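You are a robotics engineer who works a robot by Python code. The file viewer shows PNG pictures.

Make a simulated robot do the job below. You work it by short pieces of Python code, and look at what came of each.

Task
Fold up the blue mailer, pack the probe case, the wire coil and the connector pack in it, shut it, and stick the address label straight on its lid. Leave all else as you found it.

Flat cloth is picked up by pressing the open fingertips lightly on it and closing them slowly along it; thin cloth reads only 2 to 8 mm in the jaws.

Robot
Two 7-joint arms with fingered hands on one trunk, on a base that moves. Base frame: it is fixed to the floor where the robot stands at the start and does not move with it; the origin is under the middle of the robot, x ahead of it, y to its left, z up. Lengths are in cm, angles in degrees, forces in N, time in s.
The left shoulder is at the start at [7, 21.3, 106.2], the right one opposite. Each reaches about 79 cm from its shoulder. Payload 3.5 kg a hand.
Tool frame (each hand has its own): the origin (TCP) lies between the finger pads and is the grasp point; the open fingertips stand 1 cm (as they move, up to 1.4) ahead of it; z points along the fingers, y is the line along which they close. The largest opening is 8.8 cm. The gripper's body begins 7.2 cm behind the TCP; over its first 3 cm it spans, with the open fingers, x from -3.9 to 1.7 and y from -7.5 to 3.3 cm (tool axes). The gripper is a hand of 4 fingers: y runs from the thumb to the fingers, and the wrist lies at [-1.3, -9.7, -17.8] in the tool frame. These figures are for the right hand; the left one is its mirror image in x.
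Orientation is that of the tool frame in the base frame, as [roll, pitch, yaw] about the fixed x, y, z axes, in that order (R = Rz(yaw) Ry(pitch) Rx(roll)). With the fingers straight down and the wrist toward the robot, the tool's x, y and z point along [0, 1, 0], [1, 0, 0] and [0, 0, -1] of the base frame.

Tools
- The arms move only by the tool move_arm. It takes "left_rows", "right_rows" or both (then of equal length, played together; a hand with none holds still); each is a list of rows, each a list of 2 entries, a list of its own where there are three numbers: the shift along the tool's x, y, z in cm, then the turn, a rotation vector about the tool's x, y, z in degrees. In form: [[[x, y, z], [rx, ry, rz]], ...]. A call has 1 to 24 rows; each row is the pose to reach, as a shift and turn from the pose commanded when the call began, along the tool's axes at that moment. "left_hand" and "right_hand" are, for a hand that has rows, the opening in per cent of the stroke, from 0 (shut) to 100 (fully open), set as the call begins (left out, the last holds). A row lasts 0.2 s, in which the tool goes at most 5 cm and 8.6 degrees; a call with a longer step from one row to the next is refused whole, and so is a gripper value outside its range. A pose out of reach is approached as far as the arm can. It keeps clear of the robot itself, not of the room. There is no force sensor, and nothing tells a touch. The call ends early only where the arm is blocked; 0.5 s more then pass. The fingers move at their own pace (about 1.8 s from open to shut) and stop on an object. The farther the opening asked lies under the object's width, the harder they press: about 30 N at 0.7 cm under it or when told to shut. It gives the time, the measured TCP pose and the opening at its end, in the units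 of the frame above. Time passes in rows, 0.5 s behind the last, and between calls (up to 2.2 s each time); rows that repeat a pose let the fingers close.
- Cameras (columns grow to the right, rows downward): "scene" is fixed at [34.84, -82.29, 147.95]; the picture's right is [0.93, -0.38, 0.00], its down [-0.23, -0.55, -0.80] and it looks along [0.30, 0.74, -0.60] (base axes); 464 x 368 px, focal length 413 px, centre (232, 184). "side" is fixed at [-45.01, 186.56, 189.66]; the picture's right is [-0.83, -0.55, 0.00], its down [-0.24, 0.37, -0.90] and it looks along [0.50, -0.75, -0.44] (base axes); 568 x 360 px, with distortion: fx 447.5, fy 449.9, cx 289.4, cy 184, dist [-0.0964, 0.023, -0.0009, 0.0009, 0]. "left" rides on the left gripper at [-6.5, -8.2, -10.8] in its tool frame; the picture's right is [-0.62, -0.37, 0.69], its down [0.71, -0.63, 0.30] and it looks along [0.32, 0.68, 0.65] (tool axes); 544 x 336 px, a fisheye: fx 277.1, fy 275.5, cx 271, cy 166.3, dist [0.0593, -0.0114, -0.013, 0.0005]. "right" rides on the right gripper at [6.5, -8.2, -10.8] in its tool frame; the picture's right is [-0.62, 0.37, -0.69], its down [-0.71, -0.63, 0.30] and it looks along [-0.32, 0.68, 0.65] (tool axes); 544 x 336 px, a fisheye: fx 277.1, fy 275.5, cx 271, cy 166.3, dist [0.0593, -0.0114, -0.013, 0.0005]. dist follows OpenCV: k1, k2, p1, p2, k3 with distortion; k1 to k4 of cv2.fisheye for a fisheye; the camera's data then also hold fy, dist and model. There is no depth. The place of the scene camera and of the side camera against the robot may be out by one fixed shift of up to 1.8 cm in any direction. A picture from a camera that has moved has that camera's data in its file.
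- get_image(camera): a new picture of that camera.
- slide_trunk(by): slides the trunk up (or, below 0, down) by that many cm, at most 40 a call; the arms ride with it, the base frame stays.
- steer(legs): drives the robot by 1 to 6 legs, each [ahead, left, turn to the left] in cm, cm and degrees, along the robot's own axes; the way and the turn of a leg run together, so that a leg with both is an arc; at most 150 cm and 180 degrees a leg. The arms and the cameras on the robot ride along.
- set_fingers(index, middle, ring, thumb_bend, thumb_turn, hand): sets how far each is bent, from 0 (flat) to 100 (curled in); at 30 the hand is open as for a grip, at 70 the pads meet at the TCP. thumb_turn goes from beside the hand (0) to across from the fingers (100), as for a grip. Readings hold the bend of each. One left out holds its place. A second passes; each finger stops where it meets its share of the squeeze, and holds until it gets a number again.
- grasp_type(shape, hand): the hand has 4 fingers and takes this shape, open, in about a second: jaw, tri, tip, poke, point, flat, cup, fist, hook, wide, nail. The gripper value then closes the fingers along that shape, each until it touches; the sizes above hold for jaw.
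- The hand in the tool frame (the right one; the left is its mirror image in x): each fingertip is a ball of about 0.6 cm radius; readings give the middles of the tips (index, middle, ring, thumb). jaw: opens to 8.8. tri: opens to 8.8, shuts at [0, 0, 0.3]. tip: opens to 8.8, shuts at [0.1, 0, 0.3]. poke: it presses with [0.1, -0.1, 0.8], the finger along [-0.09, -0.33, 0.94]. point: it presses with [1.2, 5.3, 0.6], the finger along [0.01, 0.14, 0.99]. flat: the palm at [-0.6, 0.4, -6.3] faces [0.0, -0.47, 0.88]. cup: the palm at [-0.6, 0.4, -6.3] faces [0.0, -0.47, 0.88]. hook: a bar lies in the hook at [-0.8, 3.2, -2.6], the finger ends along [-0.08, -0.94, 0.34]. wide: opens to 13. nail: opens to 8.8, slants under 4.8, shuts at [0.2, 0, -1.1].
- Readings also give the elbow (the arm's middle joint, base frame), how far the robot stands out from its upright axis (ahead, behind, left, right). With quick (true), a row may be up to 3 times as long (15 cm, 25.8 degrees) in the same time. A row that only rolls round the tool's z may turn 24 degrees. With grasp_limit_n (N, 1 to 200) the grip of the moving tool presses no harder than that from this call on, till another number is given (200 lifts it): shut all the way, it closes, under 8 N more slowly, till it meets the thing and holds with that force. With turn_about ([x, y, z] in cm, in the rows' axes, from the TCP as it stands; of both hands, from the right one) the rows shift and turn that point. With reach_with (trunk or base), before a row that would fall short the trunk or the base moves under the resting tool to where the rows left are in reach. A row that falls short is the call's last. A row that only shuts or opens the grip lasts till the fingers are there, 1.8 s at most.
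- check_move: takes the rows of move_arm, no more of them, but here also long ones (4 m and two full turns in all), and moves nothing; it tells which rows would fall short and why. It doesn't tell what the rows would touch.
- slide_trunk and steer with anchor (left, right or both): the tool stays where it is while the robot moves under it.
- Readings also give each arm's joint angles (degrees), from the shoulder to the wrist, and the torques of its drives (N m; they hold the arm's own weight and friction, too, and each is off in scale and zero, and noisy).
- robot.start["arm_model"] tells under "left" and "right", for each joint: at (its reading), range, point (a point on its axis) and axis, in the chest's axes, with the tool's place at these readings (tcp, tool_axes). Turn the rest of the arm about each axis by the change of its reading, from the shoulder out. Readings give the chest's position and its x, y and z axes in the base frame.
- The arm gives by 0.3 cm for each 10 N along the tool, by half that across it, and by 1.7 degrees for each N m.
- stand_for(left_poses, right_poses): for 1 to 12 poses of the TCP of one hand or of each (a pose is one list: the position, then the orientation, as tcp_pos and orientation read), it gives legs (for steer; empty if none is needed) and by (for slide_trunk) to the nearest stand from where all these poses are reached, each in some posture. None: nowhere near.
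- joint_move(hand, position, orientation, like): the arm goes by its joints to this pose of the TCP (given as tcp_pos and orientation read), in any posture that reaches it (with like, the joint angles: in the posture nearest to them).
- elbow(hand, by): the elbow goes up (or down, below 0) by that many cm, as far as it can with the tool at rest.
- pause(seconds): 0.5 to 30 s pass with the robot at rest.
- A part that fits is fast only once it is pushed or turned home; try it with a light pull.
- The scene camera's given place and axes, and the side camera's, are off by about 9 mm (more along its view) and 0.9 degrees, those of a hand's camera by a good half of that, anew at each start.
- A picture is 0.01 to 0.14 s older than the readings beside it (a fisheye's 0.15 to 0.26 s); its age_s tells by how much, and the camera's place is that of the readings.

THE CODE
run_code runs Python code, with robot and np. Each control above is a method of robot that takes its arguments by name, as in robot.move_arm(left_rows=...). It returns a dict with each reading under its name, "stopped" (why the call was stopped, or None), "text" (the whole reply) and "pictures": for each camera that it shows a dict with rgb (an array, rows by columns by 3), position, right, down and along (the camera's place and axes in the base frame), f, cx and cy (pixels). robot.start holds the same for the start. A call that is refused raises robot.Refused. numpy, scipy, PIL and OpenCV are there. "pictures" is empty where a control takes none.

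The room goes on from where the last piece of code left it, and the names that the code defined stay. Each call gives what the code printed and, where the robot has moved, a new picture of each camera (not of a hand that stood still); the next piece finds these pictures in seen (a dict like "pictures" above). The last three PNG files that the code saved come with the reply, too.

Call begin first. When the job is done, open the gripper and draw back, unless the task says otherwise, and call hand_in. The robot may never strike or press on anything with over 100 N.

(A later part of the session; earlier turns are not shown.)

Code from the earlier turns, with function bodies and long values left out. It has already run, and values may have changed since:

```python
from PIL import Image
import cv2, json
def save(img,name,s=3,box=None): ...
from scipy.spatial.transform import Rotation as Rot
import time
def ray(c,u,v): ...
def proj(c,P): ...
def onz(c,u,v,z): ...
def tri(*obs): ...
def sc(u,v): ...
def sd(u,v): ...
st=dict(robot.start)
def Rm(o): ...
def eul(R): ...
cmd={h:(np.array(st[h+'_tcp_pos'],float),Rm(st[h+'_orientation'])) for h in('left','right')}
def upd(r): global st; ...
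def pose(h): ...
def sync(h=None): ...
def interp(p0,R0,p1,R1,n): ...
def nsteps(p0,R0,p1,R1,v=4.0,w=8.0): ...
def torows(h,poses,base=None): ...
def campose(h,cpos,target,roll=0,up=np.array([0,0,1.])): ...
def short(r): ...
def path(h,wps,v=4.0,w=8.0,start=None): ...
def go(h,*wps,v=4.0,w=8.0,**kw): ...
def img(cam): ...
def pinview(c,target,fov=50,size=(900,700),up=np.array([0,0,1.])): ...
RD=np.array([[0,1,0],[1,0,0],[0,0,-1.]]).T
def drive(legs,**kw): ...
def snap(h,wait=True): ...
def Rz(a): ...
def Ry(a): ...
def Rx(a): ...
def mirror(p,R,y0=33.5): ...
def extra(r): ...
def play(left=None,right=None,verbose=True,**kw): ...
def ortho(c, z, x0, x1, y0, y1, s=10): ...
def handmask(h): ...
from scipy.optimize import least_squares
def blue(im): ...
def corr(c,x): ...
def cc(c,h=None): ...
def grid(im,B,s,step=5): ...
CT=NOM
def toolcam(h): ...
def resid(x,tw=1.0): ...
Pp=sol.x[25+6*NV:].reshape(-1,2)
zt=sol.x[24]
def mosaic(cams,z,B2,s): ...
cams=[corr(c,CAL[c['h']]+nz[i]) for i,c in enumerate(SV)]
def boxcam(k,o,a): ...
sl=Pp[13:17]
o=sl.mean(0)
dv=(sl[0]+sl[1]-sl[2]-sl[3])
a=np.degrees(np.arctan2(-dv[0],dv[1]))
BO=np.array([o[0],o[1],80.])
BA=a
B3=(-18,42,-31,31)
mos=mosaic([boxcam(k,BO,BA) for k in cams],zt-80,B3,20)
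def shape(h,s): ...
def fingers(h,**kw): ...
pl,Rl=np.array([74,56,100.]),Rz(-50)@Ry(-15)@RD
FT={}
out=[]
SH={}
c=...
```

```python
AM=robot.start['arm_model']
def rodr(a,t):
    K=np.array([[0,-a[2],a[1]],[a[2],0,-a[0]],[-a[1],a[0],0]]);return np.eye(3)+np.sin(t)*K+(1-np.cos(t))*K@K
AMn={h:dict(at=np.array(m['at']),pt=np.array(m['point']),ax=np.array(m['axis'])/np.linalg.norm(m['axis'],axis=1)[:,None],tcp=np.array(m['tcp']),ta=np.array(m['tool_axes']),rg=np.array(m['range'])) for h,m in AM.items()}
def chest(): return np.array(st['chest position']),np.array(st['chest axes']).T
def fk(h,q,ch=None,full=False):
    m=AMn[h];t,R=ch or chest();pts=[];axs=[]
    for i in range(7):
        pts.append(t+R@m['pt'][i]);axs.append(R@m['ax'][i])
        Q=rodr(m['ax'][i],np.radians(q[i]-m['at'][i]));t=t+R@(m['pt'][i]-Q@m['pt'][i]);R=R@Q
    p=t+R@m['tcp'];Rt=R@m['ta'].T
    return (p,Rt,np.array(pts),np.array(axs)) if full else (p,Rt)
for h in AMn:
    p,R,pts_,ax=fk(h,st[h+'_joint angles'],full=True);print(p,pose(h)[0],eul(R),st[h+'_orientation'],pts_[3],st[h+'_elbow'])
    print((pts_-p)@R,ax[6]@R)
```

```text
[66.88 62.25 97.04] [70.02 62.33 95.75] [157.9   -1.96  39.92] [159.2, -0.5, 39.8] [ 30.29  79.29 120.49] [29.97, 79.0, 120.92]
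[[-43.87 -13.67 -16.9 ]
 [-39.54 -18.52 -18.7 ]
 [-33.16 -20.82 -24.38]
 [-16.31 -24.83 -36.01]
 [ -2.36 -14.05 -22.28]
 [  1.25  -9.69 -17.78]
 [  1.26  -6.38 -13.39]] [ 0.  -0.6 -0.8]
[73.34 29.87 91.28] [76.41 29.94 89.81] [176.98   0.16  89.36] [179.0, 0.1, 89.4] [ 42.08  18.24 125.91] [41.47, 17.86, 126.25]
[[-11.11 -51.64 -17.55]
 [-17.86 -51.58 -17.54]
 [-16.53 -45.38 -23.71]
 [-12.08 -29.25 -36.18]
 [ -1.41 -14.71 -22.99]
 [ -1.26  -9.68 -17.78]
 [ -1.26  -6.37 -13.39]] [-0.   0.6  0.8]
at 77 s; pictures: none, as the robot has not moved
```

```python
s0=robot.start;c0=np.array(s0['chest position']);Rc0=np.array(s0['chest axes']).T
def chest0(s): return np.array(s['chest position']),np.array(s['chest axes']).T
data=[(h,s[h+'_joint angles'],chest0(s),np.array(s[h+'_tcp_pos']),Rm(s[h+'_orientation'])) for s in(s0,st) for h in AMn]
def f(x):
    r=[]
    for h,q,(t,R),p,Rt in data:
        pp,RR=fk(h,q,(t+R@x[:3],R@Rot.from_rotvec(x[3:],degrees=True).as_matrix()))
        r+=list(pp-p)+list(Rot.from_matrix(RR@Rt.T).as_rotvec(degrees=True)*.5)
    return np.array(r)
CH=least_squares(f,np.zeros(6)).x;print(CH,f(CH).reshape(-1,6))
def chest(dx=0,dy=0,dz=0):
    t,R=chest0(st);return t+R@CH[:3]+np.array([dx,dy,dz]),R@Rot.from_rotvec(CH[3:],degrees=True).as_matrix()
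def ik(h,p,R,q0=None,ch=None,marg=6,it=60):
    rg=AMn[h]['rg'].copy();rg[:,0]+=marg;rg[:,1]-=marg;rg[3,0]=35
    q=np.array(st[h+'_joint angles'] if q0 is None else q0,float);ch=ch or chest();q=np.clip(q,rg[:,0],rg[:,1])
    mid=rg.mean(1);half=(rg[:,1]-rg[:,0])/2
    for i in range(it):
        pp,RR,pt,ax=fk(h,q,ch,True)
        e=np.r_[p-pp,Rot.from_matrix(R@RR.T).as_rotvec()*20]
        J=np.vstack([np.cross(ax,pp-pt).T,ax.T*20])
        err=np.linalg.norm(e)
        if err<0.05 and i>6: break
        u=(q-mid)/half;W=np.ones(7)
        for k in range(2):
            Jw=J*W;Ji=Jw.T@np.linalg.inv(Jw@Jw.T+1.0*np.eye(6))
            dq=W*(Ji@(e*min(1,10/(err+1e-9)))+((np.eye(7)-Ji@Jw)@(-0.1*u**5) if i<it-15 else 0))
            lim=((q<=rg[:,0]+1e-6)&(dq<0))|((q>=rg[:,1]-1e-6)&(dq>0))
            if not lim.any(): break
            W[lim]=0
        q=np.clip(q+np.degrees(dq),rg[:,0],rg[:,1])
    return q,err
def check(h,*wps):
    ps=[];p0,R0=cmd[h]
    for w in wps:
        p,R=w;ps.append((np.array(p,float),R))
    t=robot.check_move(**{h+'_rows':torows(h,ps)})['text'];return t.split('\n')[0][:420]
t0=time.time()
for yaw,pit,rol in((-70,-20,0),(-80,-20,0),(-90,-10,0),(-70,-10,-20)):
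    R=Rz(yaw)@Ry(pit)@Rx(rol)@RD;p=np.array([66,52,94.])
    print(yaw,pit,ik('left',p,R),check('left',(p,R)))
print(time.time()-t0)
```

```text
[ 3.44  0.06  0.41 -0.02  1.88  0.04] [[ 0.16 -0.    0.13 -0.02  0.03 -0.01]
 [ 0.04 -0.03  0.01  0.01  0.04  0.03]
 [-0.05  0.01 -0.06 -0.04 -0.04  0.07]
 [-0.15  0.02 -0.07 -0.05 -0.07  0.01]]
-70 -20 (array([147.17,  48.58,  14.79, 107.31, -10.97, -34.15, -82.35]), np.float64(0.0026979072246473366)) every row is in reach
-80 -20 (array([141.94,  46.38,  17.31, 100.07, -14.98, -45.45, -85.1 ]), np.float64(0.0021387763283169927)) every row is in reach
-90 -10 (array([141.56,  36.91,  17.07,  94.24, -12.82, -54.48, -88.2 ]), np.float64(0.001851050173878831)) every row is in reach
-70 -10 (array([135.73,  40.99,  23.52,  89.77,  -9.05, -57.61, -66.23]), np.float64(0.0012896403656679264)) every row is in reach
5.527993440628052
at 79 s; pictures: scene, side
```

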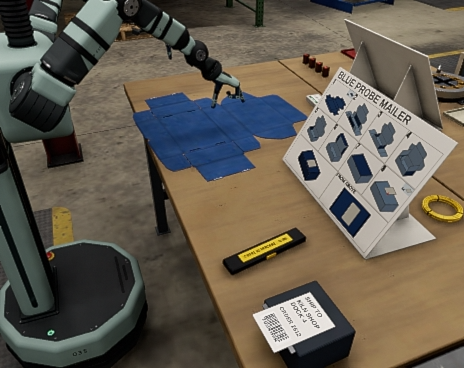

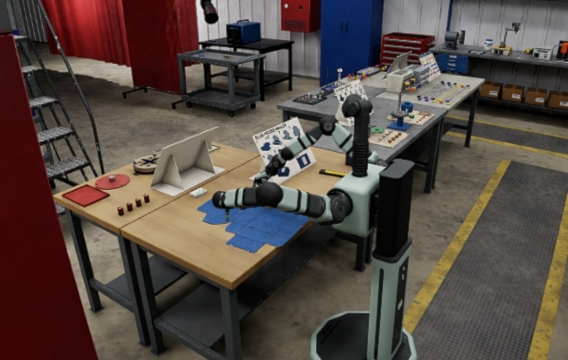

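```python
def lookpose(h,cpos,target,Rref=RD,px=None):
    # smallest turn from Rref that puts target at pixel px
    px=px or ((385,95) if h=='left' else (157,95))
    o,d=ray(toolcam(h),*px);d=Rref@d
    a=np.array(target,float)-np.array(cpos,float);a/=np.linalg.norm(a)
    ax=np.cross(d,a);R=rodr(ax/np.linalg.norm(ax),np.arccos(d@a))@Rref
    return np.array(cpos,float)-R@CT[h][0],R
p,R=lookpose('left',[72,58,100],[70,30,97],Rz(-70)@Ry(-30)@RD);print(p,eul(R),ik('left',p,R))
r=go('left',(p,R))
out=[];SH={}
for s in('jaw','point','poke','flat','hook','nail'):
    shape('right',s);upd(robot.pause(seconds=1));c=cc(snap('left'))
    SH[s]=(c,pose('right'),np.array(st['right_fingertips']))
    # ortho onto the tool's yz plane
    pr,Rr_=pose('right');s_=18
    Y,Z=np.meshgrid(11-(np.arange(26*s_)+.5)/s_,-20+(np.arange(23*s_)+.5)/s_)
    m=proj(c,pr+np.stack([0*Y.ravel()+.5,Y.ravel(),Z.ravel()],1)@Rr_.T).reshape(*Y.shape,2).astype(np.float32)
    im=cv2.remap(c['rgb'],m[...,0],m[...,1],cv2.INTER_CUBIC)
    for y in range(-14,11,2):
        for z in range(-20,3,2): cv2.circle(im,(int((11-y)*s_),int((z+20)*s_)),3 if(y==0 and z==0) else 1,(255,0,0),-1)
    out.append(im)
Image.fromarray(np.vstack([np.hstack(out[:3]),np.hstack(out[3:])])).save('a.png')
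```

```text
[79.23 45.06 97.4 ] [135.5    5.89   4.13] (array([ 91.6 ,  29.25,  70.24,  39.95, -33.84, -73.26, -60.47]), np.float64(0.013814708302948191))
EXTRA {'left hand out of reach, approached as far as the arm can': 'row 6 (row 6: the arm is stretched; short by 1.0 cm and 2.0 degrees)'}
STOPPED None
t=83.2 stop=None
 left: [79.15 46.37 97.07] [136.5   5.2   4.9] w=8.73 err=[-0.08  1.31 -0.33] rot=[ 1.04 -0.61  0.68]
 right: [76.34 29.95 89.87] [178.7   0.   89.4] w=7.71 err=[ 0.34 -0.05 -0.13] rot=[-0.01 -1.3  -0.6 ]
Traceback (most recent call last):
  File "code19", line 10, in <module>
    r=go('left',(p,R))
  File "code4", line 37, in go
    return play(**{h:path(h,wps,v,w)},**kw)
  File "code9", line 19, in play
    raise RuntimeError('move ended early')
RuntimeError: move ended early
at 83 s; pictures: scene, left, side
```

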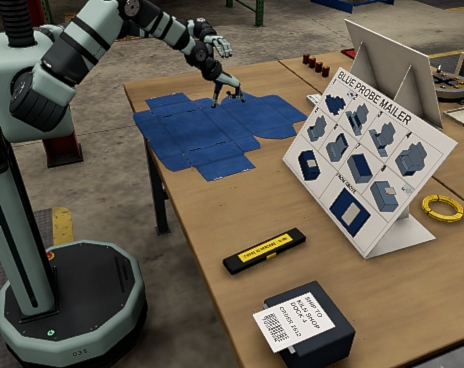

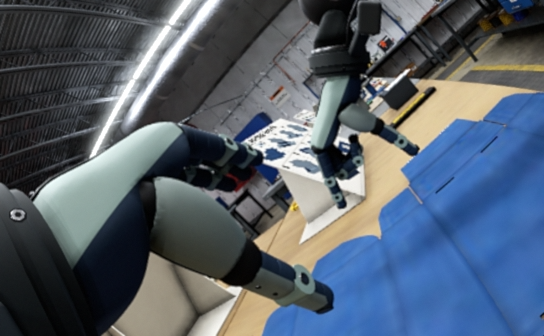

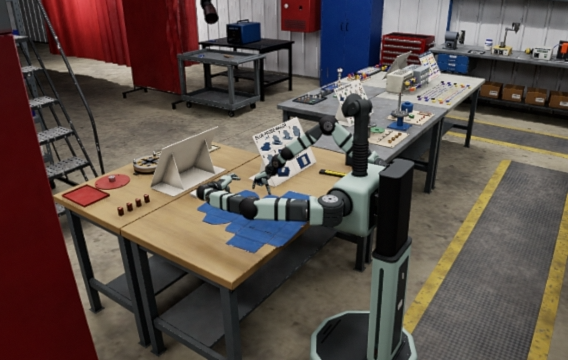

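```python
print(st['left_joint angles'])
def sideview(c,s_=18):
    pr,Rr_=pose('right')
    Y,Z=np.meshgrid(11-(np.arange(26*s_)+.5)/s_,-20+(np.arange(23*s_)+.5)/s_)
    m=proj(c,pr+np.stack([0*Y.ravel()+.5,Y.ravel(),Z.ravel()],1)@Rr_.T).reshape(*Y.shape,2).astype(np.float32)
    im=cv2.remap(c['rgb'],m[...,0],m[...,1],cv2.INTER_CUBIC)
    for y in range(-14,11,2):
        for z in range(-20,3,2): cv2.circle(im,(int((11-y)*s_),int((z+20)*s_)),3 if(y==0 and z==0) else 1,(255,0,0),-1)
    return im
out=[];SH={}
for s in('jaw','point','poke','flat','wide','nail'):
    shape('right',s);upd(robot.pause(seconds=1))
    if s=='nail':
        play(right=[cmd['right']]*8,right_hand=35,verbose=False)
    c=cc(snap('left'))
    SH[s]=(c,pose('right'),np.array(st['right_fingertips']));print(s,st['right_fingertips'],st['right_gripper_width'])
    out.append(sideview(c))
Image.fromarray(np.vstack([np.hstack(out[:3]),np.hstack(out[3:])])).save('a.png')
```

```text
[93.5, 34.8, 76.9, 48.8, -5.2, -71.6, -85.0]
jaw [[0.53, 4.86, 0.19], [-0.96, 5.02, 0.38], [-2.27, 5.03, 0.03], [0.03, -5.16, 0.07]] 8.29
point [[1.11, 5.22, 0.06], [-0.86, -0.66, -4.76], [-2.1, -0.75, -5.42], [1.48, 2.65, -2.29]] 0.0
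poke [[0.2, 0.0, 0.33], [-0.65, -0.29, -4.0], [-2.05, -0.59, -4.61], [0.69, -0.23, -3.35]] 0.0
flat [[1.01, 8.12, -2.06], [-0.85, 8.87, -1.63], [-2.67, 8.2, -2.03], [3.48, 4.72, -4.0]] 0.0
wide [[0.5, 7.0, -1.2], [-0.98, 7.11, -1.12], [-2.29, 7.13, -1.42], [0.0, -7.06, -1.29]] 12.93
nail [[0.08, 2.11, -1.08], [-0.76, -0.31, -4.01], [-2.13, -0.54, -4.61], [0.24, -2.13, -1.04]] 3.09
at 104 s; pictures: scene, right, side, a.png
```

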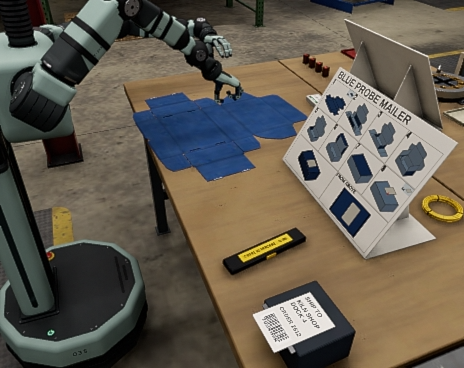

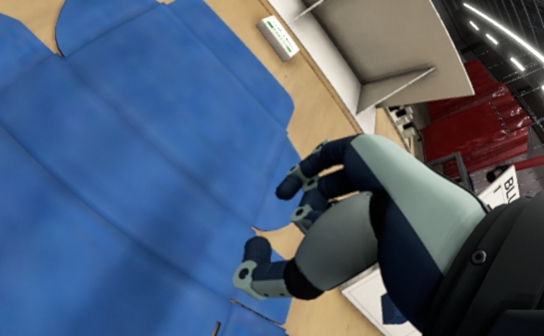

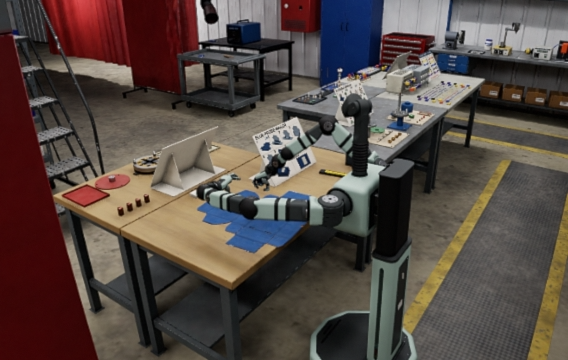

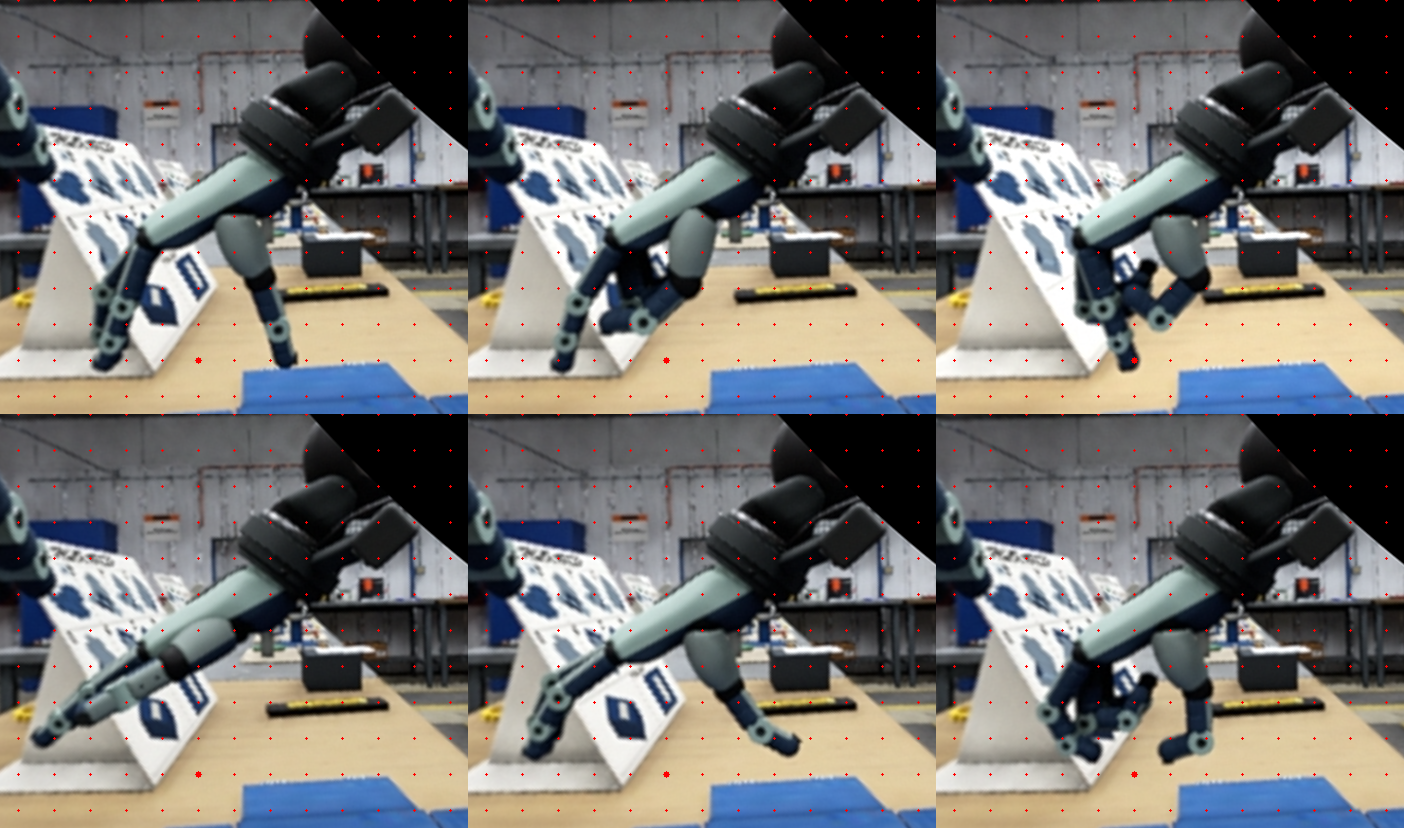

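```python
def mir(poly): return [(x,-y) for x,y in poly]
earF=[(-8.55,12.8),(-8.55,20.4),(-14.2,20.4),(-15.4,18),(-15.8,12.8)]
earB=[(8.5,12.8),(8.5,20.4),(14.1,20.4),(15.25,18),(15.65,12.8)]
side=[(-8.25,13.15),(-8.25,20.9),(8.15,20.9),(8.15,13.15)]
spine=[(-7.85,20.9),(-7.85,21.55),(7.75,21.55),(7.75,20.9)]
inner=[(-7.85,21.55),(-7.6,29.05),(-5.7,29.05),(-5.7,29.4),(-3,29.4),(-3,29.05),(2.9,29.05),(2.9,29.4),(5.6,29.4),(5.6,29.05),(7.5,29.05),(7.7,21.55)]
dust=[(16.2,11.95),(16.6,13.7),(18,15.6),(20,17.2),(22.8,18.75),(28.6,18.75),(31,11.95)]
# name:(parent,poly,hinge point,axis)
PAN={'base':(None,[(-8.2,-13.15),(-8.2,13.15),(8.15,13.15),(8.15,-13.15)],None,None),
'F':('base',[(-8.2,-12.8),(-8.2,12.8),(-16,12.8),(-16,1),(-15,0.5),(-15,-.5),(-16,-1),(-16,-12.8)],(-8.2,0),(0,1)),
'B':('base',[(8.15,-12.8),(8.15,12.8),(15.85,12.8),(15.85,-12.8)],(8.15,0),(0,-1)),
'lid':('B',[(15.85,-11.95),(15.85,11.95),(31.7,11.95),(31.7,-11.95)],(15.85,0),(0,-1)),
'tuck':('lid',[(31.7,-11.45),(31.7,11.45),(36.9,11.45),(38.3,10.85),(38.9,9.4),(38.9,-9.4),(38.3,-10.85),(36.9,-11.45)],(31.7,0),(0,-1))}
for sfx,sg,m in(('L',1,lambda p:p),('R',-1,mir)):
    PAN['eF'+sfx]=('F',m(earF),(0,12.8*sg),(sg,0));PAN['eB'+sfx]=('B',m(earB),(0,12.8*sg),(sg,0))
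    PAN['S'+sfx]=('base',m(side),(0,13.15*sg),(sg,0));PAN['sp'+sfx]=('S'+sfx,m(spine),(0,20.9*sg),(sg,0))
    PAN['I'+sfx]=('sp'+sfx,m(inner),(0,21.55*sg),(sg,0));PAN['d'+sfx]=('lid',m(dust),(0,11.95*sg),(sg,0))
BX={k:0. for k in PAN if k!='base'};BX.update(x=BO[0],y=BO[1],a=BA,z=zt,tx=0.,ty=0.)
def frames(b=None):
    b=b or BX;T={'base':(Rz(b['a'])@Ry(b['ty'])@Rx(b['tx']),np.array([b['x'],b['y'],b['z']]))}
    for k,(par,poly,hp,ax) in PAN.items():
        if par is None: continue
        R,t=T[par];Q=rodr(np.array([*ax,0.]),np.radians(b[k]));hp=np.array([*hp,0.])
        T[k]=(R@Q,t+R@(hp-Q@hp))
    return T
def polys(b=None):
    T=frames(b);return {k:np.c_[np.array(PAN[k][1]),np.zeros(len(PAN[k][1]))]@T[k][0].T+T[k][1] for k in PAN}
def W(X,Y,Z=0,panel='base',b=None):
    R,t=frames(b)[panel];return R@np.array([X,Y,Z])+t
def dense(p,n=5): return np.concatenate([np.linspace(p[i],p[(i+1)%len(p)],n,endpoint=False) for i in range(len(p))])
def overlay(c,s=2,box=None,b=None,pts=None,draw=True):
    im=cv2.resize(c['rgb'],None,fx=s,fy=s,interpolation=cv2.INTER_CUBIC)
    if draw:
      for k,p in polys(b).items():
        d=dense(p,8)
        if ((d-c['position'])@c['along']).min()<0.5: continue
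        q=(proj(c,d)+.5)*s-.5;cv2.polylines(im,[np.round(q*16).astype(np.int32)],True,(255,60,0),1,cv2.LINE_AA,4)
    if pts is not None:
        for q in (proj(c,pts)+.5)*s-.5: cv2.circle(im,(int(q[0]),int(q[1])),3,(0,255,0),1)
    if box: im=im[int(box[1]*s):int(box[3]*s),int(box[0]*s):int(box[2]*s)]
    return im
def tips(h): p,R=pose(h);return p+np.array(st[h+'_fingertips'])@R.T
_ik=ik
def ik(h,p,R,q0=None,ch=None,marg=6,it=60):
    rg=AMn[h]['rg'].copy();rg[:,0]+=marg;rg[:,1]-=marg;rg[3,0]=53
    q=np.array(st[h+'_joint angles'] if q0 is None else q0,float);ch=ch or chest();q=np.clip(q,rg[:,0],rg[:,1])
    mid=rg.mean(1);half=(rg[:,1]-rg[:,0])/2
    for i in range(it):
        pp,RR,pt,ax=fk(h,q,ch,True)
        e=np.r_[p-pp,Rot.from_matrix(R@RR.T).as_rotvec()*20]
        J=np.vstack([np.cross(ax,pp-pt).T,ax.T*20]);err=np.linalg.norm(e)
        if err<0.05 and i>6: break
        u=(q-mid)/half;Wt=np.ones(7)
        for k in range(3):
            Jw=J*Wt;Ji=Jw.T@np.linalg.inv(Jw@Jw.T+1.0*np.eye(6))
            dq=Wt*(Ji@(e*min(1,10/(err+1e-9)))+((np.eye(7)-Ji@Jw)@(-0.1*u**5) if i<it-15 else 0))
            lim=((q<=rg[:,0]+1e-6)&(dq<0))|((q>=rg[:,1]-1e-6)&(dq>0))
            if not lim.any(): break
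            Wt[lim]=0
        q=np.clip(q+np.degrees(dq),rg[:,0],rg[:,1])
    return np.round(q),round(float(err),2)
def sg(h): return 1 if h=='right' else -1
def tp(h,t): return np.array([t[0]*sg(h),t[1],t[2]])
def at(h,t,Pw,R): return (np.array(Pw,float)-R@tp(h,t),R)
FLAT=(-0.87,8.9,-1.63)
def HR(yaw=0,pit=0,rol=0): return Rz(BX['a']+yaw)@Ry(pit)@Rx(rol)@RD
for dx,dz in((0,0),(-6,0),(-10,0),(0,10),(-5,10),(-8,8)):
    ch=chest(dx,0,dz);print(dx,dz,ik('right',W(0,-4,1),HR(20,10),ch=ch))
    for yaw in(0,-30): print('   ',yaw,ik('left',*at('left',FLAT,W(-15.1,11,-1),HR(yaw,-20)),ch=ch,q0=[150,40,20,100,30,-10,-40]))
```

```text
0 0 (array([133.,  -1.,  31., 107.,  18.,   1., -13.]), 0.0)
    0 (array([108., -17.,  46., 138.,  78.,  35.,  71.]), 10.82)
    -30 (array([  24.,   59.,   54.,  138.,  -78.,   11., -166.]), 5.67)
-6 0 (array([127.,  -2.,  27.,  92.,  16.,  -8., -18.]), 0.0)
    0 (array([111., -17.,  41., 138.,  78.,  42.,  73.]), 7.24)
    -30 (array([  63.,   53.,   30.,  138.,  -78.,   31., -149.]), 4.23)
-10 0 (array([123.,  -4.,  25.,  80.,  14., -15., -20.]), 0.0)
    0 (array([113., -17.,  38., 138.,  78.,  47.,  74.]), 5.04)
    -30 (array([  84.,   42.,   15.,  138.,  -78.,   44., -134.]), 2.35)
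0 10 (array([116.,  -4.,  26., 100.,  15.,  11., -16.]), 0.0)
    0 (array([ 71.,  27.,  43., 133.,  24., 109., -23.]), 8.46)
    -30 (array([  24.,   53.,   57.,  131.,  -77.,   25., -163.]), 0.02)
-5 10 (array([113.,  -5.,  24.,  87.,  13.,   2., -19.]), 0.0)
    0 (array([ 72.,  13.,  33., 126.,  -0., 109., -32.]), 0.95)
    -30 (array([  42.,   51.,   47.,  128.,  -74.,   34., -152.]), 0.02)
-8 8 (array([113.,  -5.,  24.,  80.,  13.,  -5., -20.]), 0.0)
    0 (array([ 68.,  22.,  48., 128.,  16., 109., -33.]), 0.05)
    -30 (array([  55.,   50.,   39.,  130.,  -73.,   39., -145.]), 0.03)
at 104 s; pictures: none, as the robot has not moved
```

```python
for dx,dz in((-6,0),(-10,0),(-5,8),(-10,8)):
    ch=chest(dx,0,dz);print(dx,dz,ik('right',W(0,-4,1),HR(20,10),ch=ch))
    for yaw,pit in((0,-5),(-20,-5),(0,5),(-20,5),(-40,0)): print('   ',yaw,pit,ik('left',*at('left',FLAT,W(-15.1,11,-1.8),HR(yaw,pit)),ch=ch,q0=[150,40,20,100,30,-10,-40]),ik('left',*at('left',FLAT,W(-7,11,6),HR(yaw,pit)),ch=ch,q0=[150,40,20,100,30,-10,-40]))
```

```text
-6 0 (array([127.,  -2.,  27.,  92.,  16.,  -8., -18.]), 0.0)
    0 -5 (array([114., -17.,  50., 138.,  78.,  28.,  70.]), 4.42) (array([125.,   5.,  60., 138.,  78.,  22.,  46.]), 2.25)
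    -20 -5 (array([ 95.,  19.,  58., 138.,  78.,  54.,  16.]), 6.83) (array([101.,  43.,  84., 138.,  78.,  30., -12.]), 3.78)
    0 5 (array([114.,  -7.,  58., 138.,  78.,  20.,  58.]), 3.89) (array([124.,  18.,  68., 138.,  78.,  13.,  33.]), 0.84)
    -20 5 (array([ 98.,  29.,  71., 138.,  78.,  30.,   3.]), 5.85) (array([110.,  41.,  81., 138.,  78.,  16.,  -8.]), 1.89)
    -40 0 (array([ 34.,  57., 141., 138.,  76.,  29., -70.]), 4.93) (array([ 72.,  60., 122., 138.,  78.,  18., -54.]), 1.12)
-10 0 (array([123.,  -4.,  25.,  80.,  14., -15., -20.]), 0.0)
    0 -5 (array([115., -17.,  46., 138.,  78.,  34.,  71.]), 1.96) (array([133.,   4.,  48., 137.,  63.,  28.,  40.]), 0.01)
    -20 -5 (array([ 82.,  38.,  78., 138.,  78.,  56.,  -9.]), 4.09) (array([ 97.,  45.,  87., 138.,  78.,  37., -15.]), 0.73)
    0 5 (array([113.,   3.,  58., 138.,  78.,  27.,  49.]), 1.64) (array([140.,   9.,  45., 133.,  50.,  13.,  26.]), 0.0)
    -20 5 (array([ 95.,  35.,  76., 138.,  78.,  34.,  -4.]), 3.14) (array([142.,  25.,  37., 136.,  37.,  17., -10.]), 0.0)
    -40 0 (array([ 37.,  55., 141., 138.,  78.,  33., -68.]), 2.16) (array([142.,  42.,  27., 134.,  21.,  14., -51.]), 0.0)
-5 8 (array([116.,  -4.,  25.,  89.,  14.,   1., -19.]), 0.0)
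    0 -5 (array([ 98., -17.,  35., 135.,  78.,  49.,  74.]), 3.41) (array([114., -10.,  44., 138.,  78.,  41.,  66.]), 0.33)
    -20 -5 (array([ 64.,  35.,  66., 138.,  78.,  87.,  -3.]), 1.15) (array([ 69.,  46.,  95., 138.,  78.,  57., -24.]), 1.89)
    0 5 (array([101., -17.,  41., 138.,  78.,  42.,  74.]), 0.67) (array([123.,   2.,  46., 138.,  61.,  30.,  43.]), 0.05)
    -20 5 (array([ 81.,  28.,  61., 138.,  78.,  62.,   7.]), 2.2) (array([ 92.,  41.,  80., 138.,  78.,  38., -11.]), 1.04)
    -40 0 (array([ 97.,  -1., -21., 138., -78.,  50., -91.]), 0.89) (array([ 97.,  64.,  65., 138.,  40.,  33., -67.]), 0.14)
-10 8 (array([111.,  -6.,  23.,  74.,  12.,  -9., -21.]), 0.0)
    0 -5 (array([ 99., -17.,  34., 129.,  78.,  49.,  71.]), 1.12) (array([120.,  -5.,  38., 130.,  59.,  40.,  44.]), 0.01)
    -20 -5 (array([101.,  16.,  16., 136., -14.,  73., -46.]), 0.04) (array([120.,  25.,  30., 134.,  25.,  50., -21.]), 0.0)
    0 5 (array([107., -10.,  38., 132.,  64.,  42.,  55.]), 0.01) (array([126.,   4.,  40., 128.,  49.,  26.,  28.]), 0.0)
    -20 5 (array([106.,  18.,  34., 137.,  39.,  55.,  -6.]), 0.01) (array([127.,  22.,  33., 132.,  31.,  31., -14.]), 0.0)
    -40 0 (array([103.,  46.,  24., 134.,  -6.,  43., -83.]), 0.0) (array([125.,  40.,  25., 129.,  11.,  24., -61.]), 0.0)
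at 104 s; pictures: none, as the robot has not moved
```

```python
def trunk(by,**kw):
    r=upd(robot.slide_trunk(by=by,**kw));sync();print(short(r),r['chest position']);return r
shape('right','jaw');shape('left','flat')
r=play(right=path('right',[([68,24,92],HR(40,10))]),left=path('left',[([70,52,98],Rz(-50)@Ry(-20)@RD),([64,54,96],HR(-20,5))]),right_hand=100)
drive([[-12,0,0]]);trunk(5)
def force(h,t0):
    pp,RR,pt,ax=fk(h,st[h+'_joint angles'],None,True)
    J=np.cross(ax,(pp-pt)/100)
    return np.linalg.lstsq(J,-(np.array(st[h+'_joint torques'])-t0),rcond=None)[0]
R=HR(45,0);p=W(-1,-5,3)
print(ik('right',p,R))
r=go('right',(p+[0,0,5],R),(p,R),v=3)
t0=None
for z in np.arange(2.2,0.5,-0.2):
    go('right',(W(-1,-5,z),R),verbose=False)
    if t0 is None: t0=np.array(st['right_joint torques'])
    print(round(z,1),pose('right')[0]-cmd['right'][0],tips('right')[:,2],force('right',t0),st['right_bend'])
    if force('right',t0)[2]>6: break
```

```text
t=109.2 stop=None
 left: [63.43 53.37 95.95] [-175.3   -0.2   76.4] w=0.0 err=[-0.57 -0.63 -0.05] rot=[ 0.12 -0.34  1.23]
 right: [68.42 23.67 91.71] [-170.7    0.9  134.3] w=8.71 err=[ 0.42 -0.33 -0.29] rot=[-0.15 -1.13 -0.86]
t=111.0 stop=None
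 left: [51.78 53.52 95.79] [-174.9   -0.1   76. ] w=0.0 err=[0. 0. 0.] rot=[0. 0. 0.]
 right: [56.7  23.75 91.69] [-170.9    0.8  134.5] w=8.71 err=[0. 0. 0.] rot=[0. 0. 0.] [1.67, 34.15, 0.2]
t=112.3 stop=None
 left: [ 51.79  53.64 100.76] [-175.1   -0.3   76. ] w=0.0 err=[0. 0. 0.] rot=[0. 0. 0.]
 right: [56.69 23.75 96.69] [-170.7    0.9  134.6] w=8.71 err=[0. 0. 0.] rot=[0. 0. 0.] [5.74, 33.9, 111.76]
(array([116.,   5.,  21.,  79.,  -7., -11., -47.]), 0.0)
t=114.3 stop=None
 left: [ 51.82  53.65 100.78] [-175.3   -0.4   76.1] w=0.0 err=[0.03 0.01 0.02] rot=[ 0.05 -0.22  0.1 ]
 right: [65.02 30.1  83.22] [179.7   0.2 140.2] w=8.71 err=[0.02 0.14 0.14] rot=[ 0.1  -0.35  0.03]
2.2 [-0.03 -0.01  0.02] [82.08 82.   82.34 82.16] [0. 0. 0.] [30.0, 30.0, 30.0, 30.0, 97.0]
2.0 [0.09 0.17 0.1 ] [81.96 81.88 82.22 82.04] [0.4  0.2  0.74] [30.0, 30.0, 30.0, 30.0, 97.0]
1.8 [0.03 0.14 0.15] [81.82 81.73 82.07 81.89] [-1.61 -1.17  2.26] [30.0, 30.0, 30.0, 30.0, 97.0]
1.6 [0.08 0.07 0.08] [81.54 81.46 81.8  81.62] [-1.28 -1.15  1.4 ] [30.0, 30.0, 30.0, 30.0, 97.0]
1.4 [0.22 0.12 0.15] [81.39 81.3  81.64 81.52] [-0.86 -0.11  1.39] [30.0, 30.0, 30.0, 30.0, 97.0]
1.2 [ 0.05  0.13 -0.06] [80.98 80.89 81.23 81.11] [-1.29 -0.39  1.2 ] [30.0, 30.0, 30.0, 30.0, 97.0]
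1.0 [0.1  0.15 0.12] [80.97 80.87 81.22 81.08] [-2.54 -1.84  3.61] [30.0, 31.0, 30.0, 30.0, 97.0]
0.8 [0.09 0.06 0.39] [81.06 81.05 81.31 81.13] [-0.92  0.35  2.93] [30.0, 30.0, 30.0, 30.0, 97.0]
0.6 [0.36 0.1  0.47] [81.   80.91 81.26 80.96] [-2.83 -1.27  7.63] [30.0, 31.0, 30.0, 30.0, 97.0]
at 121 s; pictures: scene, right, left, side
```

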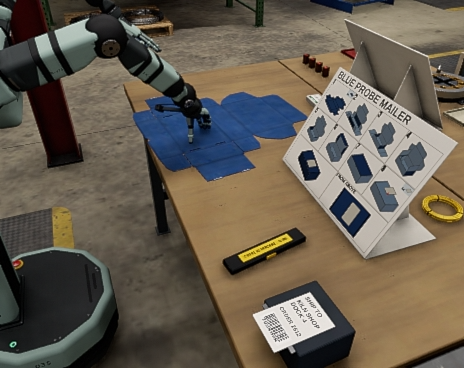

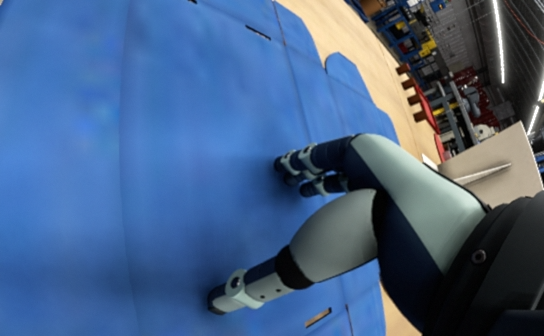

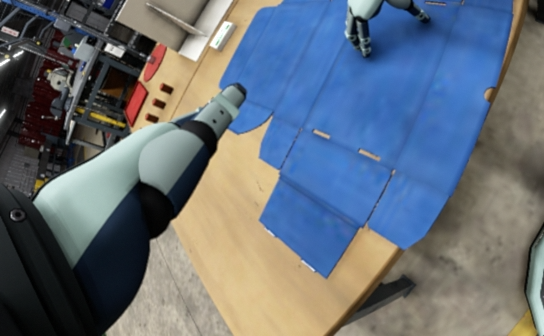

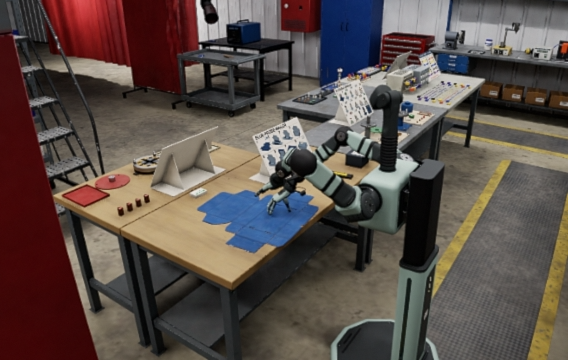

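```python
def sheet(cs,name='a.png',draw=True,b=None):
    BOXS={'scene':(110,60,320,220),'side':(170,140,350,280)}
    ims=[]
    for c in cs:
        if c['h'] in BOXS:
            bx=BOXS[c['h']];s=504/(bx[3]-bx[1]);im=overlay(cc(c),s,bx,b,draw=draw)
        else: im=overlay(cc(c),1.5,None,b,draw=draw)
        ims.append(cv2.resize(im,(int(im.shape[1]*504/im.shape[0]),504)))
    Image.fromarray(np.hstack(ims)).save(name)
def look(*hs,name='a.png',draw=True):
    global LC
    upd(robot.pause(seconds=0.5));LC={h:snap(h,False) for h in ('scene','side','left','right')}
    if hs: sheet([LC[h] for h in hs],name,draw)
R=HR(-8,0)
A=lambda X,Z,Y=10.3:at('left',FLAT,W(X,Y,Z),R)
print(ik('left',*A(-19,-2.3)))
go('left',A(-19,8),A(-18.5,-2.3),v=3)
go('left',A(-15.35,-2.3),v=1)
print(tips('left'),st['left_bend'])
go('left',A(-15.35,0.9),A(-14.8,1.6),v=0.6)
look('scene','left')
```

```text
(array([104., -17.,  39., 138.,  78.,  48.,  68.]), 1.03)
EXTRA {'left hand out of reach, approached as far as the arm can': 'row 7 (row 7: joint 4 at its end (1 is at the shoulder); short by 2.6 cm and 1.0 degrees)', 'stopped in row 7 (left hand)': "the arm was blocked (arm near the robot's body); the commanded pose is now the measured one"}
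STOPPED stopped in row 7 (left hand): the arm was blocked (arm near the robot's body); the commanded pose is now the measured one
t=123.8 stop=stopped in row 7 (left hand): the arm was blocked (arm near the robot's body); the commanded pose is now the measured one
 left: [43.15 46.66 91.74] [-177.1   -0.4   83.1] w=0.0 err=[ 5.88  3.47 15.59] rot=[ 0.64  2.86 -4.06]
 right: [65.43 30.22 81.07] [178.6   0.2 140.4] w=8.81 err=[0.43 0.26 0.39] rot=[ 0.95 -1.05  0.23]
Traceback (most recent call last):
  File "code24", line 18, in <module>
    go('left',A(-19,8),A(-18.5,-2.3),v=3)
    ~~^^^^^^^^^^^^^^^^^^^^^^^^^^^^^^^^^^^
  File "code4", line 37, in go
    return play(**{h:path(h,wps,v,w)},**kw)
  File "code9", line 19, in play
    raise RuntimeError('move ended early')
RuntimeError: move ended early
at 124 s; pictures: scene, left, side
```

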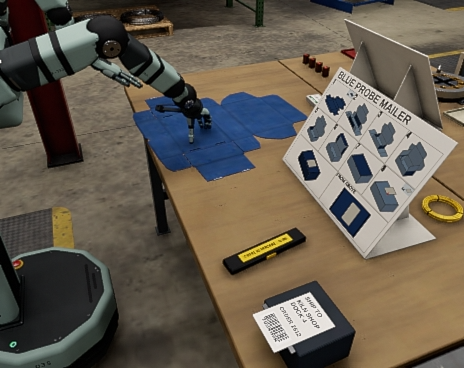

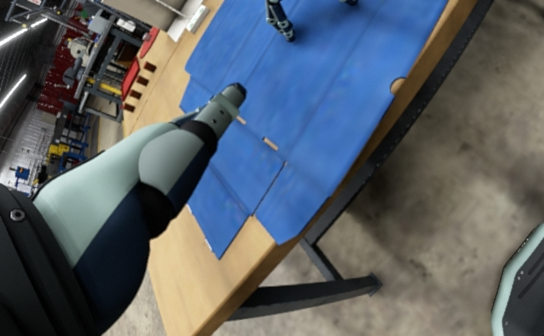

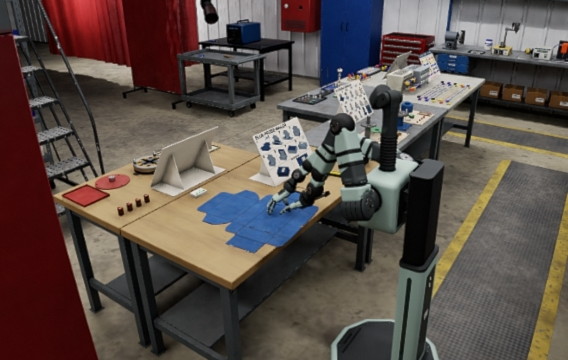

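```python
go('right',(cmd['right'][0]+[0,0,3],None),verbose=False)
go('left',(cmd['left'][0]+[6,3,2],HR(-25,5)),verbose=False)
drive([[-6,0,0]])
R=HR(-22,5)
A=lambda X,Z,Y=10.3:at('left',FLAT,W(X,Y,Z),R)
print(ik('left',*A(-17.5,-2.6)),check('left',A(-17.5,6),A(-17.5,-2.6),A(-15.3,-2.6),A(-15.3,1),A(-8,6)))
print(ik('right',W(-1,-5,.6),HR(45,0)),check('right',(W(-1,-5,.6),HR(45,0))))
```

```text
t=127.4 stop=None
 left: [43.02 49.52 93.93] [-175.5   -0.2   69.9] w=0.0 err=[0. 0. 0.] rot=[0. 0. 0.]
 right: [59.06 29.85 84.1 ] [178.9   0.2 140.2] w=8.81 err=[0. 0. 0.] rot=[0. 0. 0.] [-4.2, 33.62, 0.2]
(array([122.,  -2.,  13., 127.,   5.,  38.,  -9.]), 0.0) every row is in reach
(array([100.,   4.,  30.,  53.,   0., -21., -55.]), 1.32) every row is in reach
at 127 s; pictures: scene, right, left, side
```

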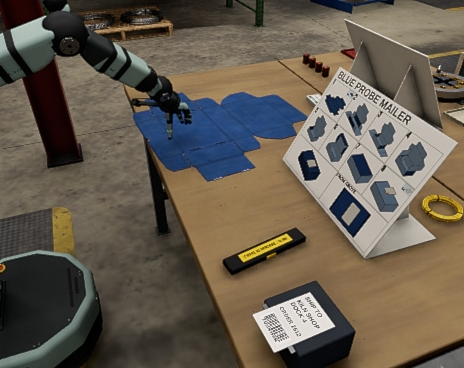

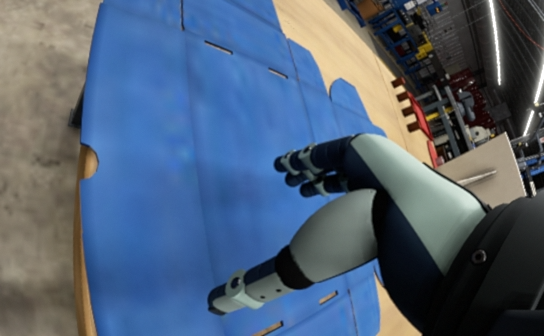

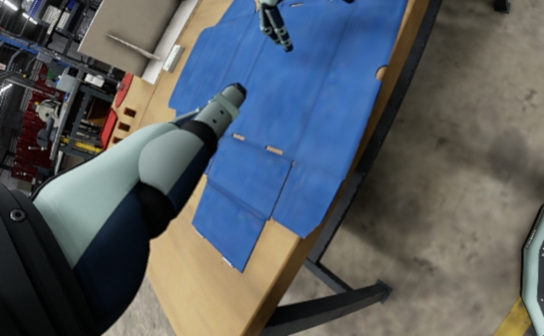

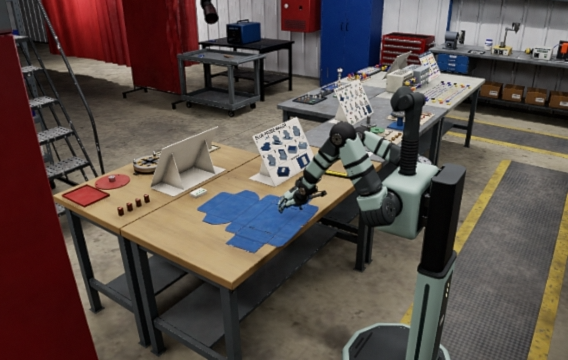

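```python
def press(h,p,R,depth=0.35,v=3):
    # p: TCP at first touch
    go(h,(np.array(p)+[0,0,1.5],R),v=v,verbose=False);sync(h);t0=np.array(st[h+'_joint torques'])
    go(h,(np.array(p)+[0,0,0.3],R),(np.array(p)-[0,0,depth],R),v=.7,verbose=False)
    print('press',h,pose(h)[0]-cmd[h][0],'tips z',tips(h)[:,2],'F',force(h,t0))
press('right',W(-2,-5,1.15),HR(45,0),0.45)
go('left',A(-17.8,6),A(-17.8,-2.7),v=3);sync('left')
go('left',A(-15.4,-2.7),v=1)
print(tips('left'),st['left_bend'])
go('left',A(-15.4,1.0),A(-14.9,1.7),v=0.6)
look('scene','left')
```

```text
press right [0.02 0.22 0.54] tips z [81.12 81.1  81.41 81.18] F [-1.31 -0.36  5.1 ]
t=131.8 stop=None
 left: [38.07 45.52 76.8 ] [-175.2    0.3   73.3] w=0.0 err=[0.05 0.06 0.26] rot=[-0.34 -0.1   0.13]
 right: [64.05 29.94 81.17] [179.3   0.8 140.1] w=8.79 err=[0.04 0.07 0.39] rot=[ 0.02 -1.06 -0.06]
t=132.9 stop=None
 left: [40.27 45.57 76.32] [-175.    -0.2   73.1] w=0.0 err=[-0.14 -0.1  -0.22] rot=[ 0.19 -0.06 -0.07]
 right: [64.23 30.05 81.19] [179.2   0.8 139.9] w=8.79 err=[0.22 0.18 0.41] rot=[ 0.1  -1.13 -0.26]
[[47.98 42.17 77.81]
 [49.13 43.85 77.21]
 [49.04 45.82 77.61]
 [44.18 40.78 79.93]] [0.0, 0.0, 0.0, 32.0, 0.0]
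t=135.2 stop=None
 left: [40.71 45.78 80.75] [-174.6   -0.1   73.3] w=0.0 err=[-0.2   0.06 -0.19] rot=[0.21 0.35 0.13]
 right: [64.25 30.25 81.44] [179.3   0.8 139.9] w=8.23 err=[0.24 0.38 0.66] rot=[ 0.02 -1.06 -0.26]
at 136 s; pictures: scene, right, left, side, a.png
```

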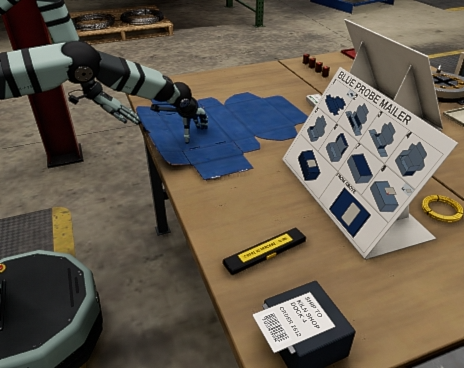

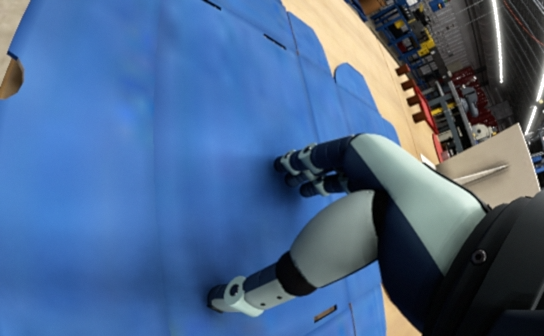

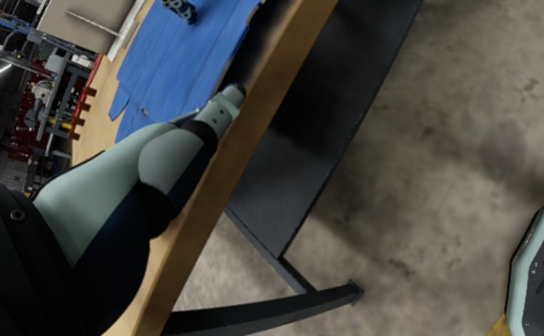

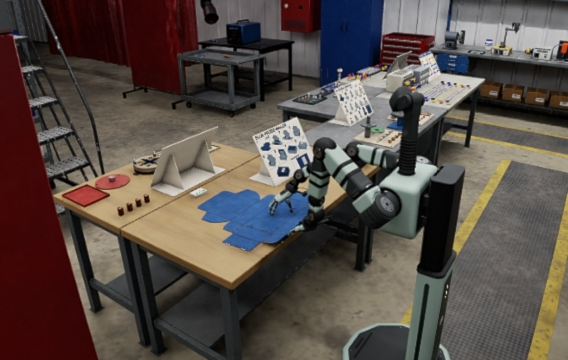

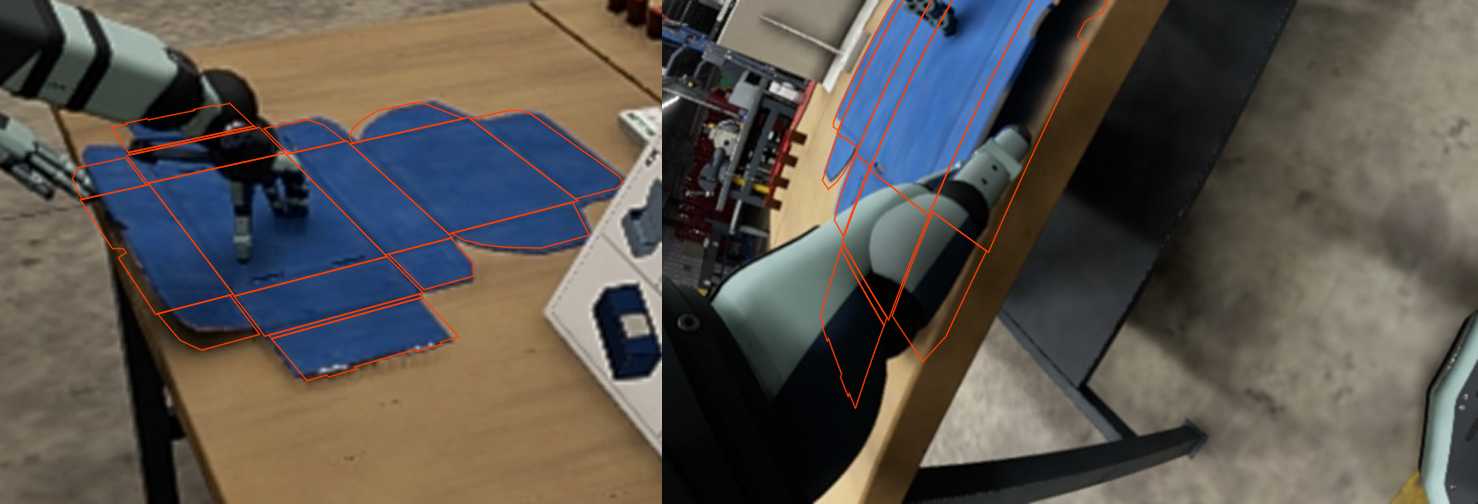

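```python
print(tips('right'),st['right_bend'],tips('left'))
go('right',(cmd['right'][0]-[0,0,0.3],None),verbose=False)
def arc(th,r=6.3,off=0.8,X0=-8.2):
    t=np.radians(th);return (X0-r*np.cos(t)-off*np.sin(t),r*np.sin(t)-off*np.cos(t))
go('left',*[A(*arc(t)) for t in(26,35,45,55)],v=0.7)
print(tips('right'),st['right_bend'],tips('left'))
BX['F']=55
look('scene','side')
```

```text
[[67.03 34.28 81.27]
 [68.07 33.34 81.33]
 [69.23 32.48 81.57]
 [60.98 26.43 81.24]] [30.0, 31.0, 30.0, 38.0, 98.0] [[48.65 42.49 82.08]
 [49.83 44.13 81.38]
 [49.52 46.15 81.83]
 [44.88 41.09 84.23]]
t=140.7 stop=None
 left: [43.15 46.01 83.57] [-174.4    0.    73.4] w=0.0 err=[-0.18  0.07 -0.37] rot=[0.17 0.57 0.23]
 right: [64.5  30.02 81.28] [179.1   1.  139.7] w=7.86 err=[0.49 0.15 0.8 ] rot=[ 0.05 -1.34 -0.46]
[[67.27 34.09 81.11]
 [68.45 33.36 81.07]
 [69.47 32.28 81.41]
 [61.49 26.69 81.03]] [30.0, 29.0, 30.0, 38.0, 97.0] [[50.89 42.65 84.98]
 [52.12 44.32 84.4 ]
 [51.91 46.18 84.75]
 [47.13 41.25 87.14]]
at 141 s; pictures: scene, left, side, a.png
```

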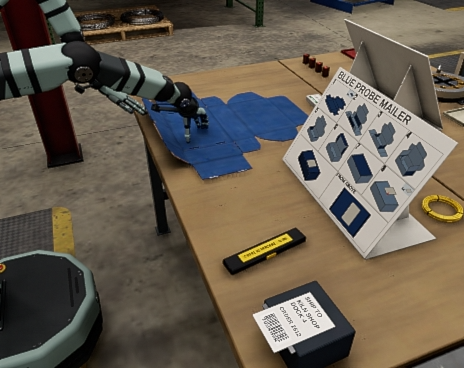

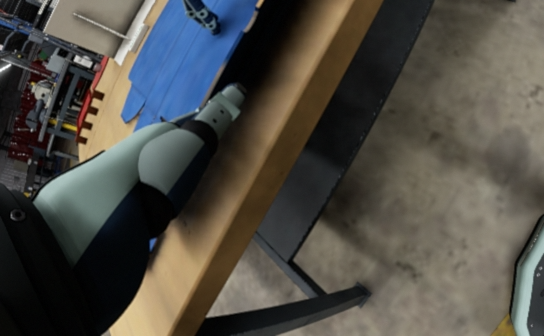

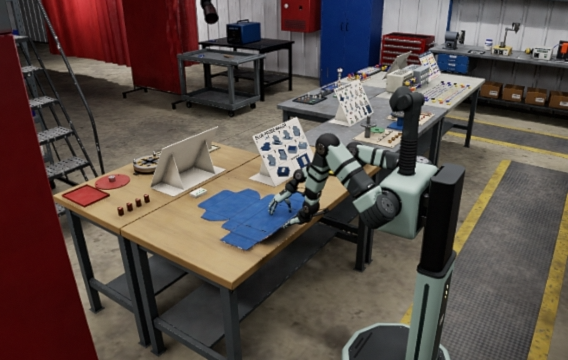

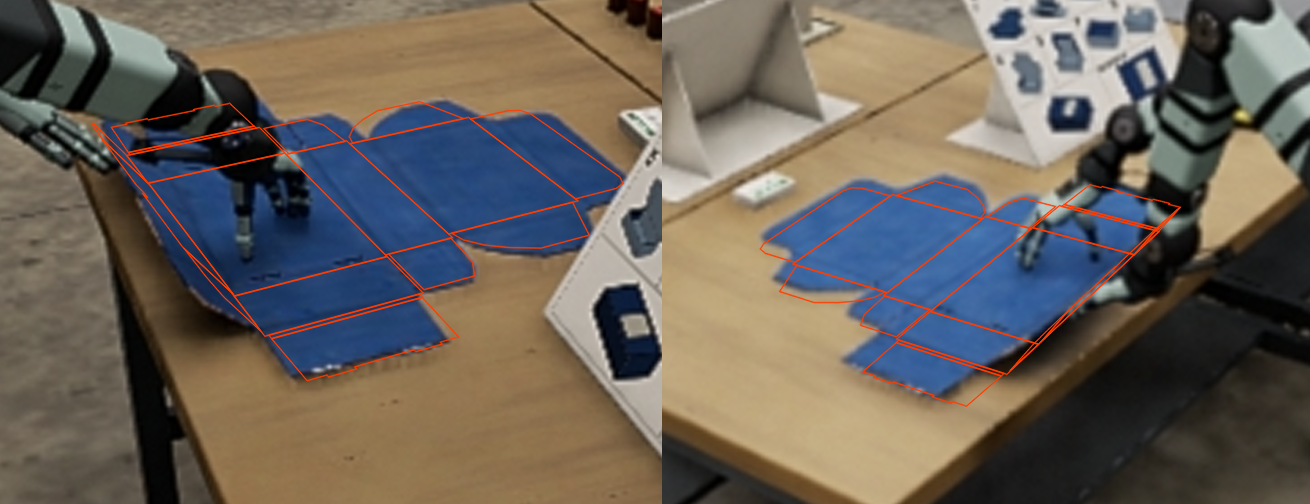

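```python
def wmap(c):
    f=c['rgb'].astype(np.float32);r,g,b=f[...,0],f[...,1],f[...,2]
    bl=(b-r)/(b+r+8)
    w=np.where(bl>0.08,np.clip((bl-0.08)/0.2,0,1),np.clip((bl-0.02)/0.2,-1,0))
    w=np.where((w>0)&(g>0.9*b),0,w)
    w=np.where((w>0)&(b<(45 if c['h'] in('scene','side') else 60)),0,w)
    w=np.where(f.max(2)<22,0,w)
    return w.astype(np.float32)
def render(c,b,s=2,roi=None):
    x0,y0,x1,y1=roi;m=np.zeros(((y1-y0)*s,(x1-x0)*s),np.uint8)
    n=1 if c['h'] in('scene','side') else 4
    for k,p in polys(b).items():
        d=dense(p,n) if n>1 else p
        q=(proj(c,d)-[x0,y0]+.5)*s-.5
        cv2.fillPoly(m,[np.round(np.clip(q,-3000,3000)*16).astype(np.int32)],255,cv2.LINE_8,4)
    return m
def fit(keys,cams=('scene','side','left','right'),b=None,steps=(1,.5,.25,.12),verbose=True,src=None):
    b=dict(b or BX);src=src or LC;D=[]
    for h in cams:
        c=cc(src[h]);w=wmap(c)
        roi={'scene':(90,20,330,250),'side':(150,110,380,300)}.get(h,(0,0,544,336));s=4 if h in('scene','side') else 1
        w=cv2.resize(w[roi[1]:roi[3],roi[0]:roi[2]],None,fx=s,fy=s,interpolation=cv2.INTER_LINEAR)
        D.append((c,w,s,roi,(1/16 if s==4 else 0.12)))
    def score(b): return sum(wt*cv2.mean(w,render(c,b,s,roi))[0]*0+wt*float(w[render(c,b,s,roi)>0].sum()) if False else wt*float(w[render(c,b,s,roi)>0].sum()) for c,w,s,roi,wt in D)
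    best=score(b);sc={k:(1 if k in'xyz' else 2 if k in('a','tx','ty') else 10) for k in keys}
    for stp in steps:
        for it in range(6):
            imp=False
            for k in keys:
                for sgn in(1,-1):
                    moved=False
                    while True:
                        t=dict(b);t[k]+=sgn*stp*sc[k];v=score(t)
                        if v>best+1e-3: b,best,imp,moved=t,v,True,True
                        else: break
                    if moved: break
            if not imp: break
    if verbose: print({k:round(float(b[k]),1) for k in keys},round(best))
    return b
t0=time.time()
BX.update(fit(['x','y','a','F','ty','tx','B'],('scene','side','right')));print(time.time()-t0)
sheet([LC['scene'],LC['right']])
```

```text
{'x': 65.7, 'y': 35.0, 'a': 1.4, 'F': 55.0, 'ty': -1.2, 'tx': 0.0, 'B': 0.0} 22092
2.501058340072632
at 141 s; pictures: a.png
```

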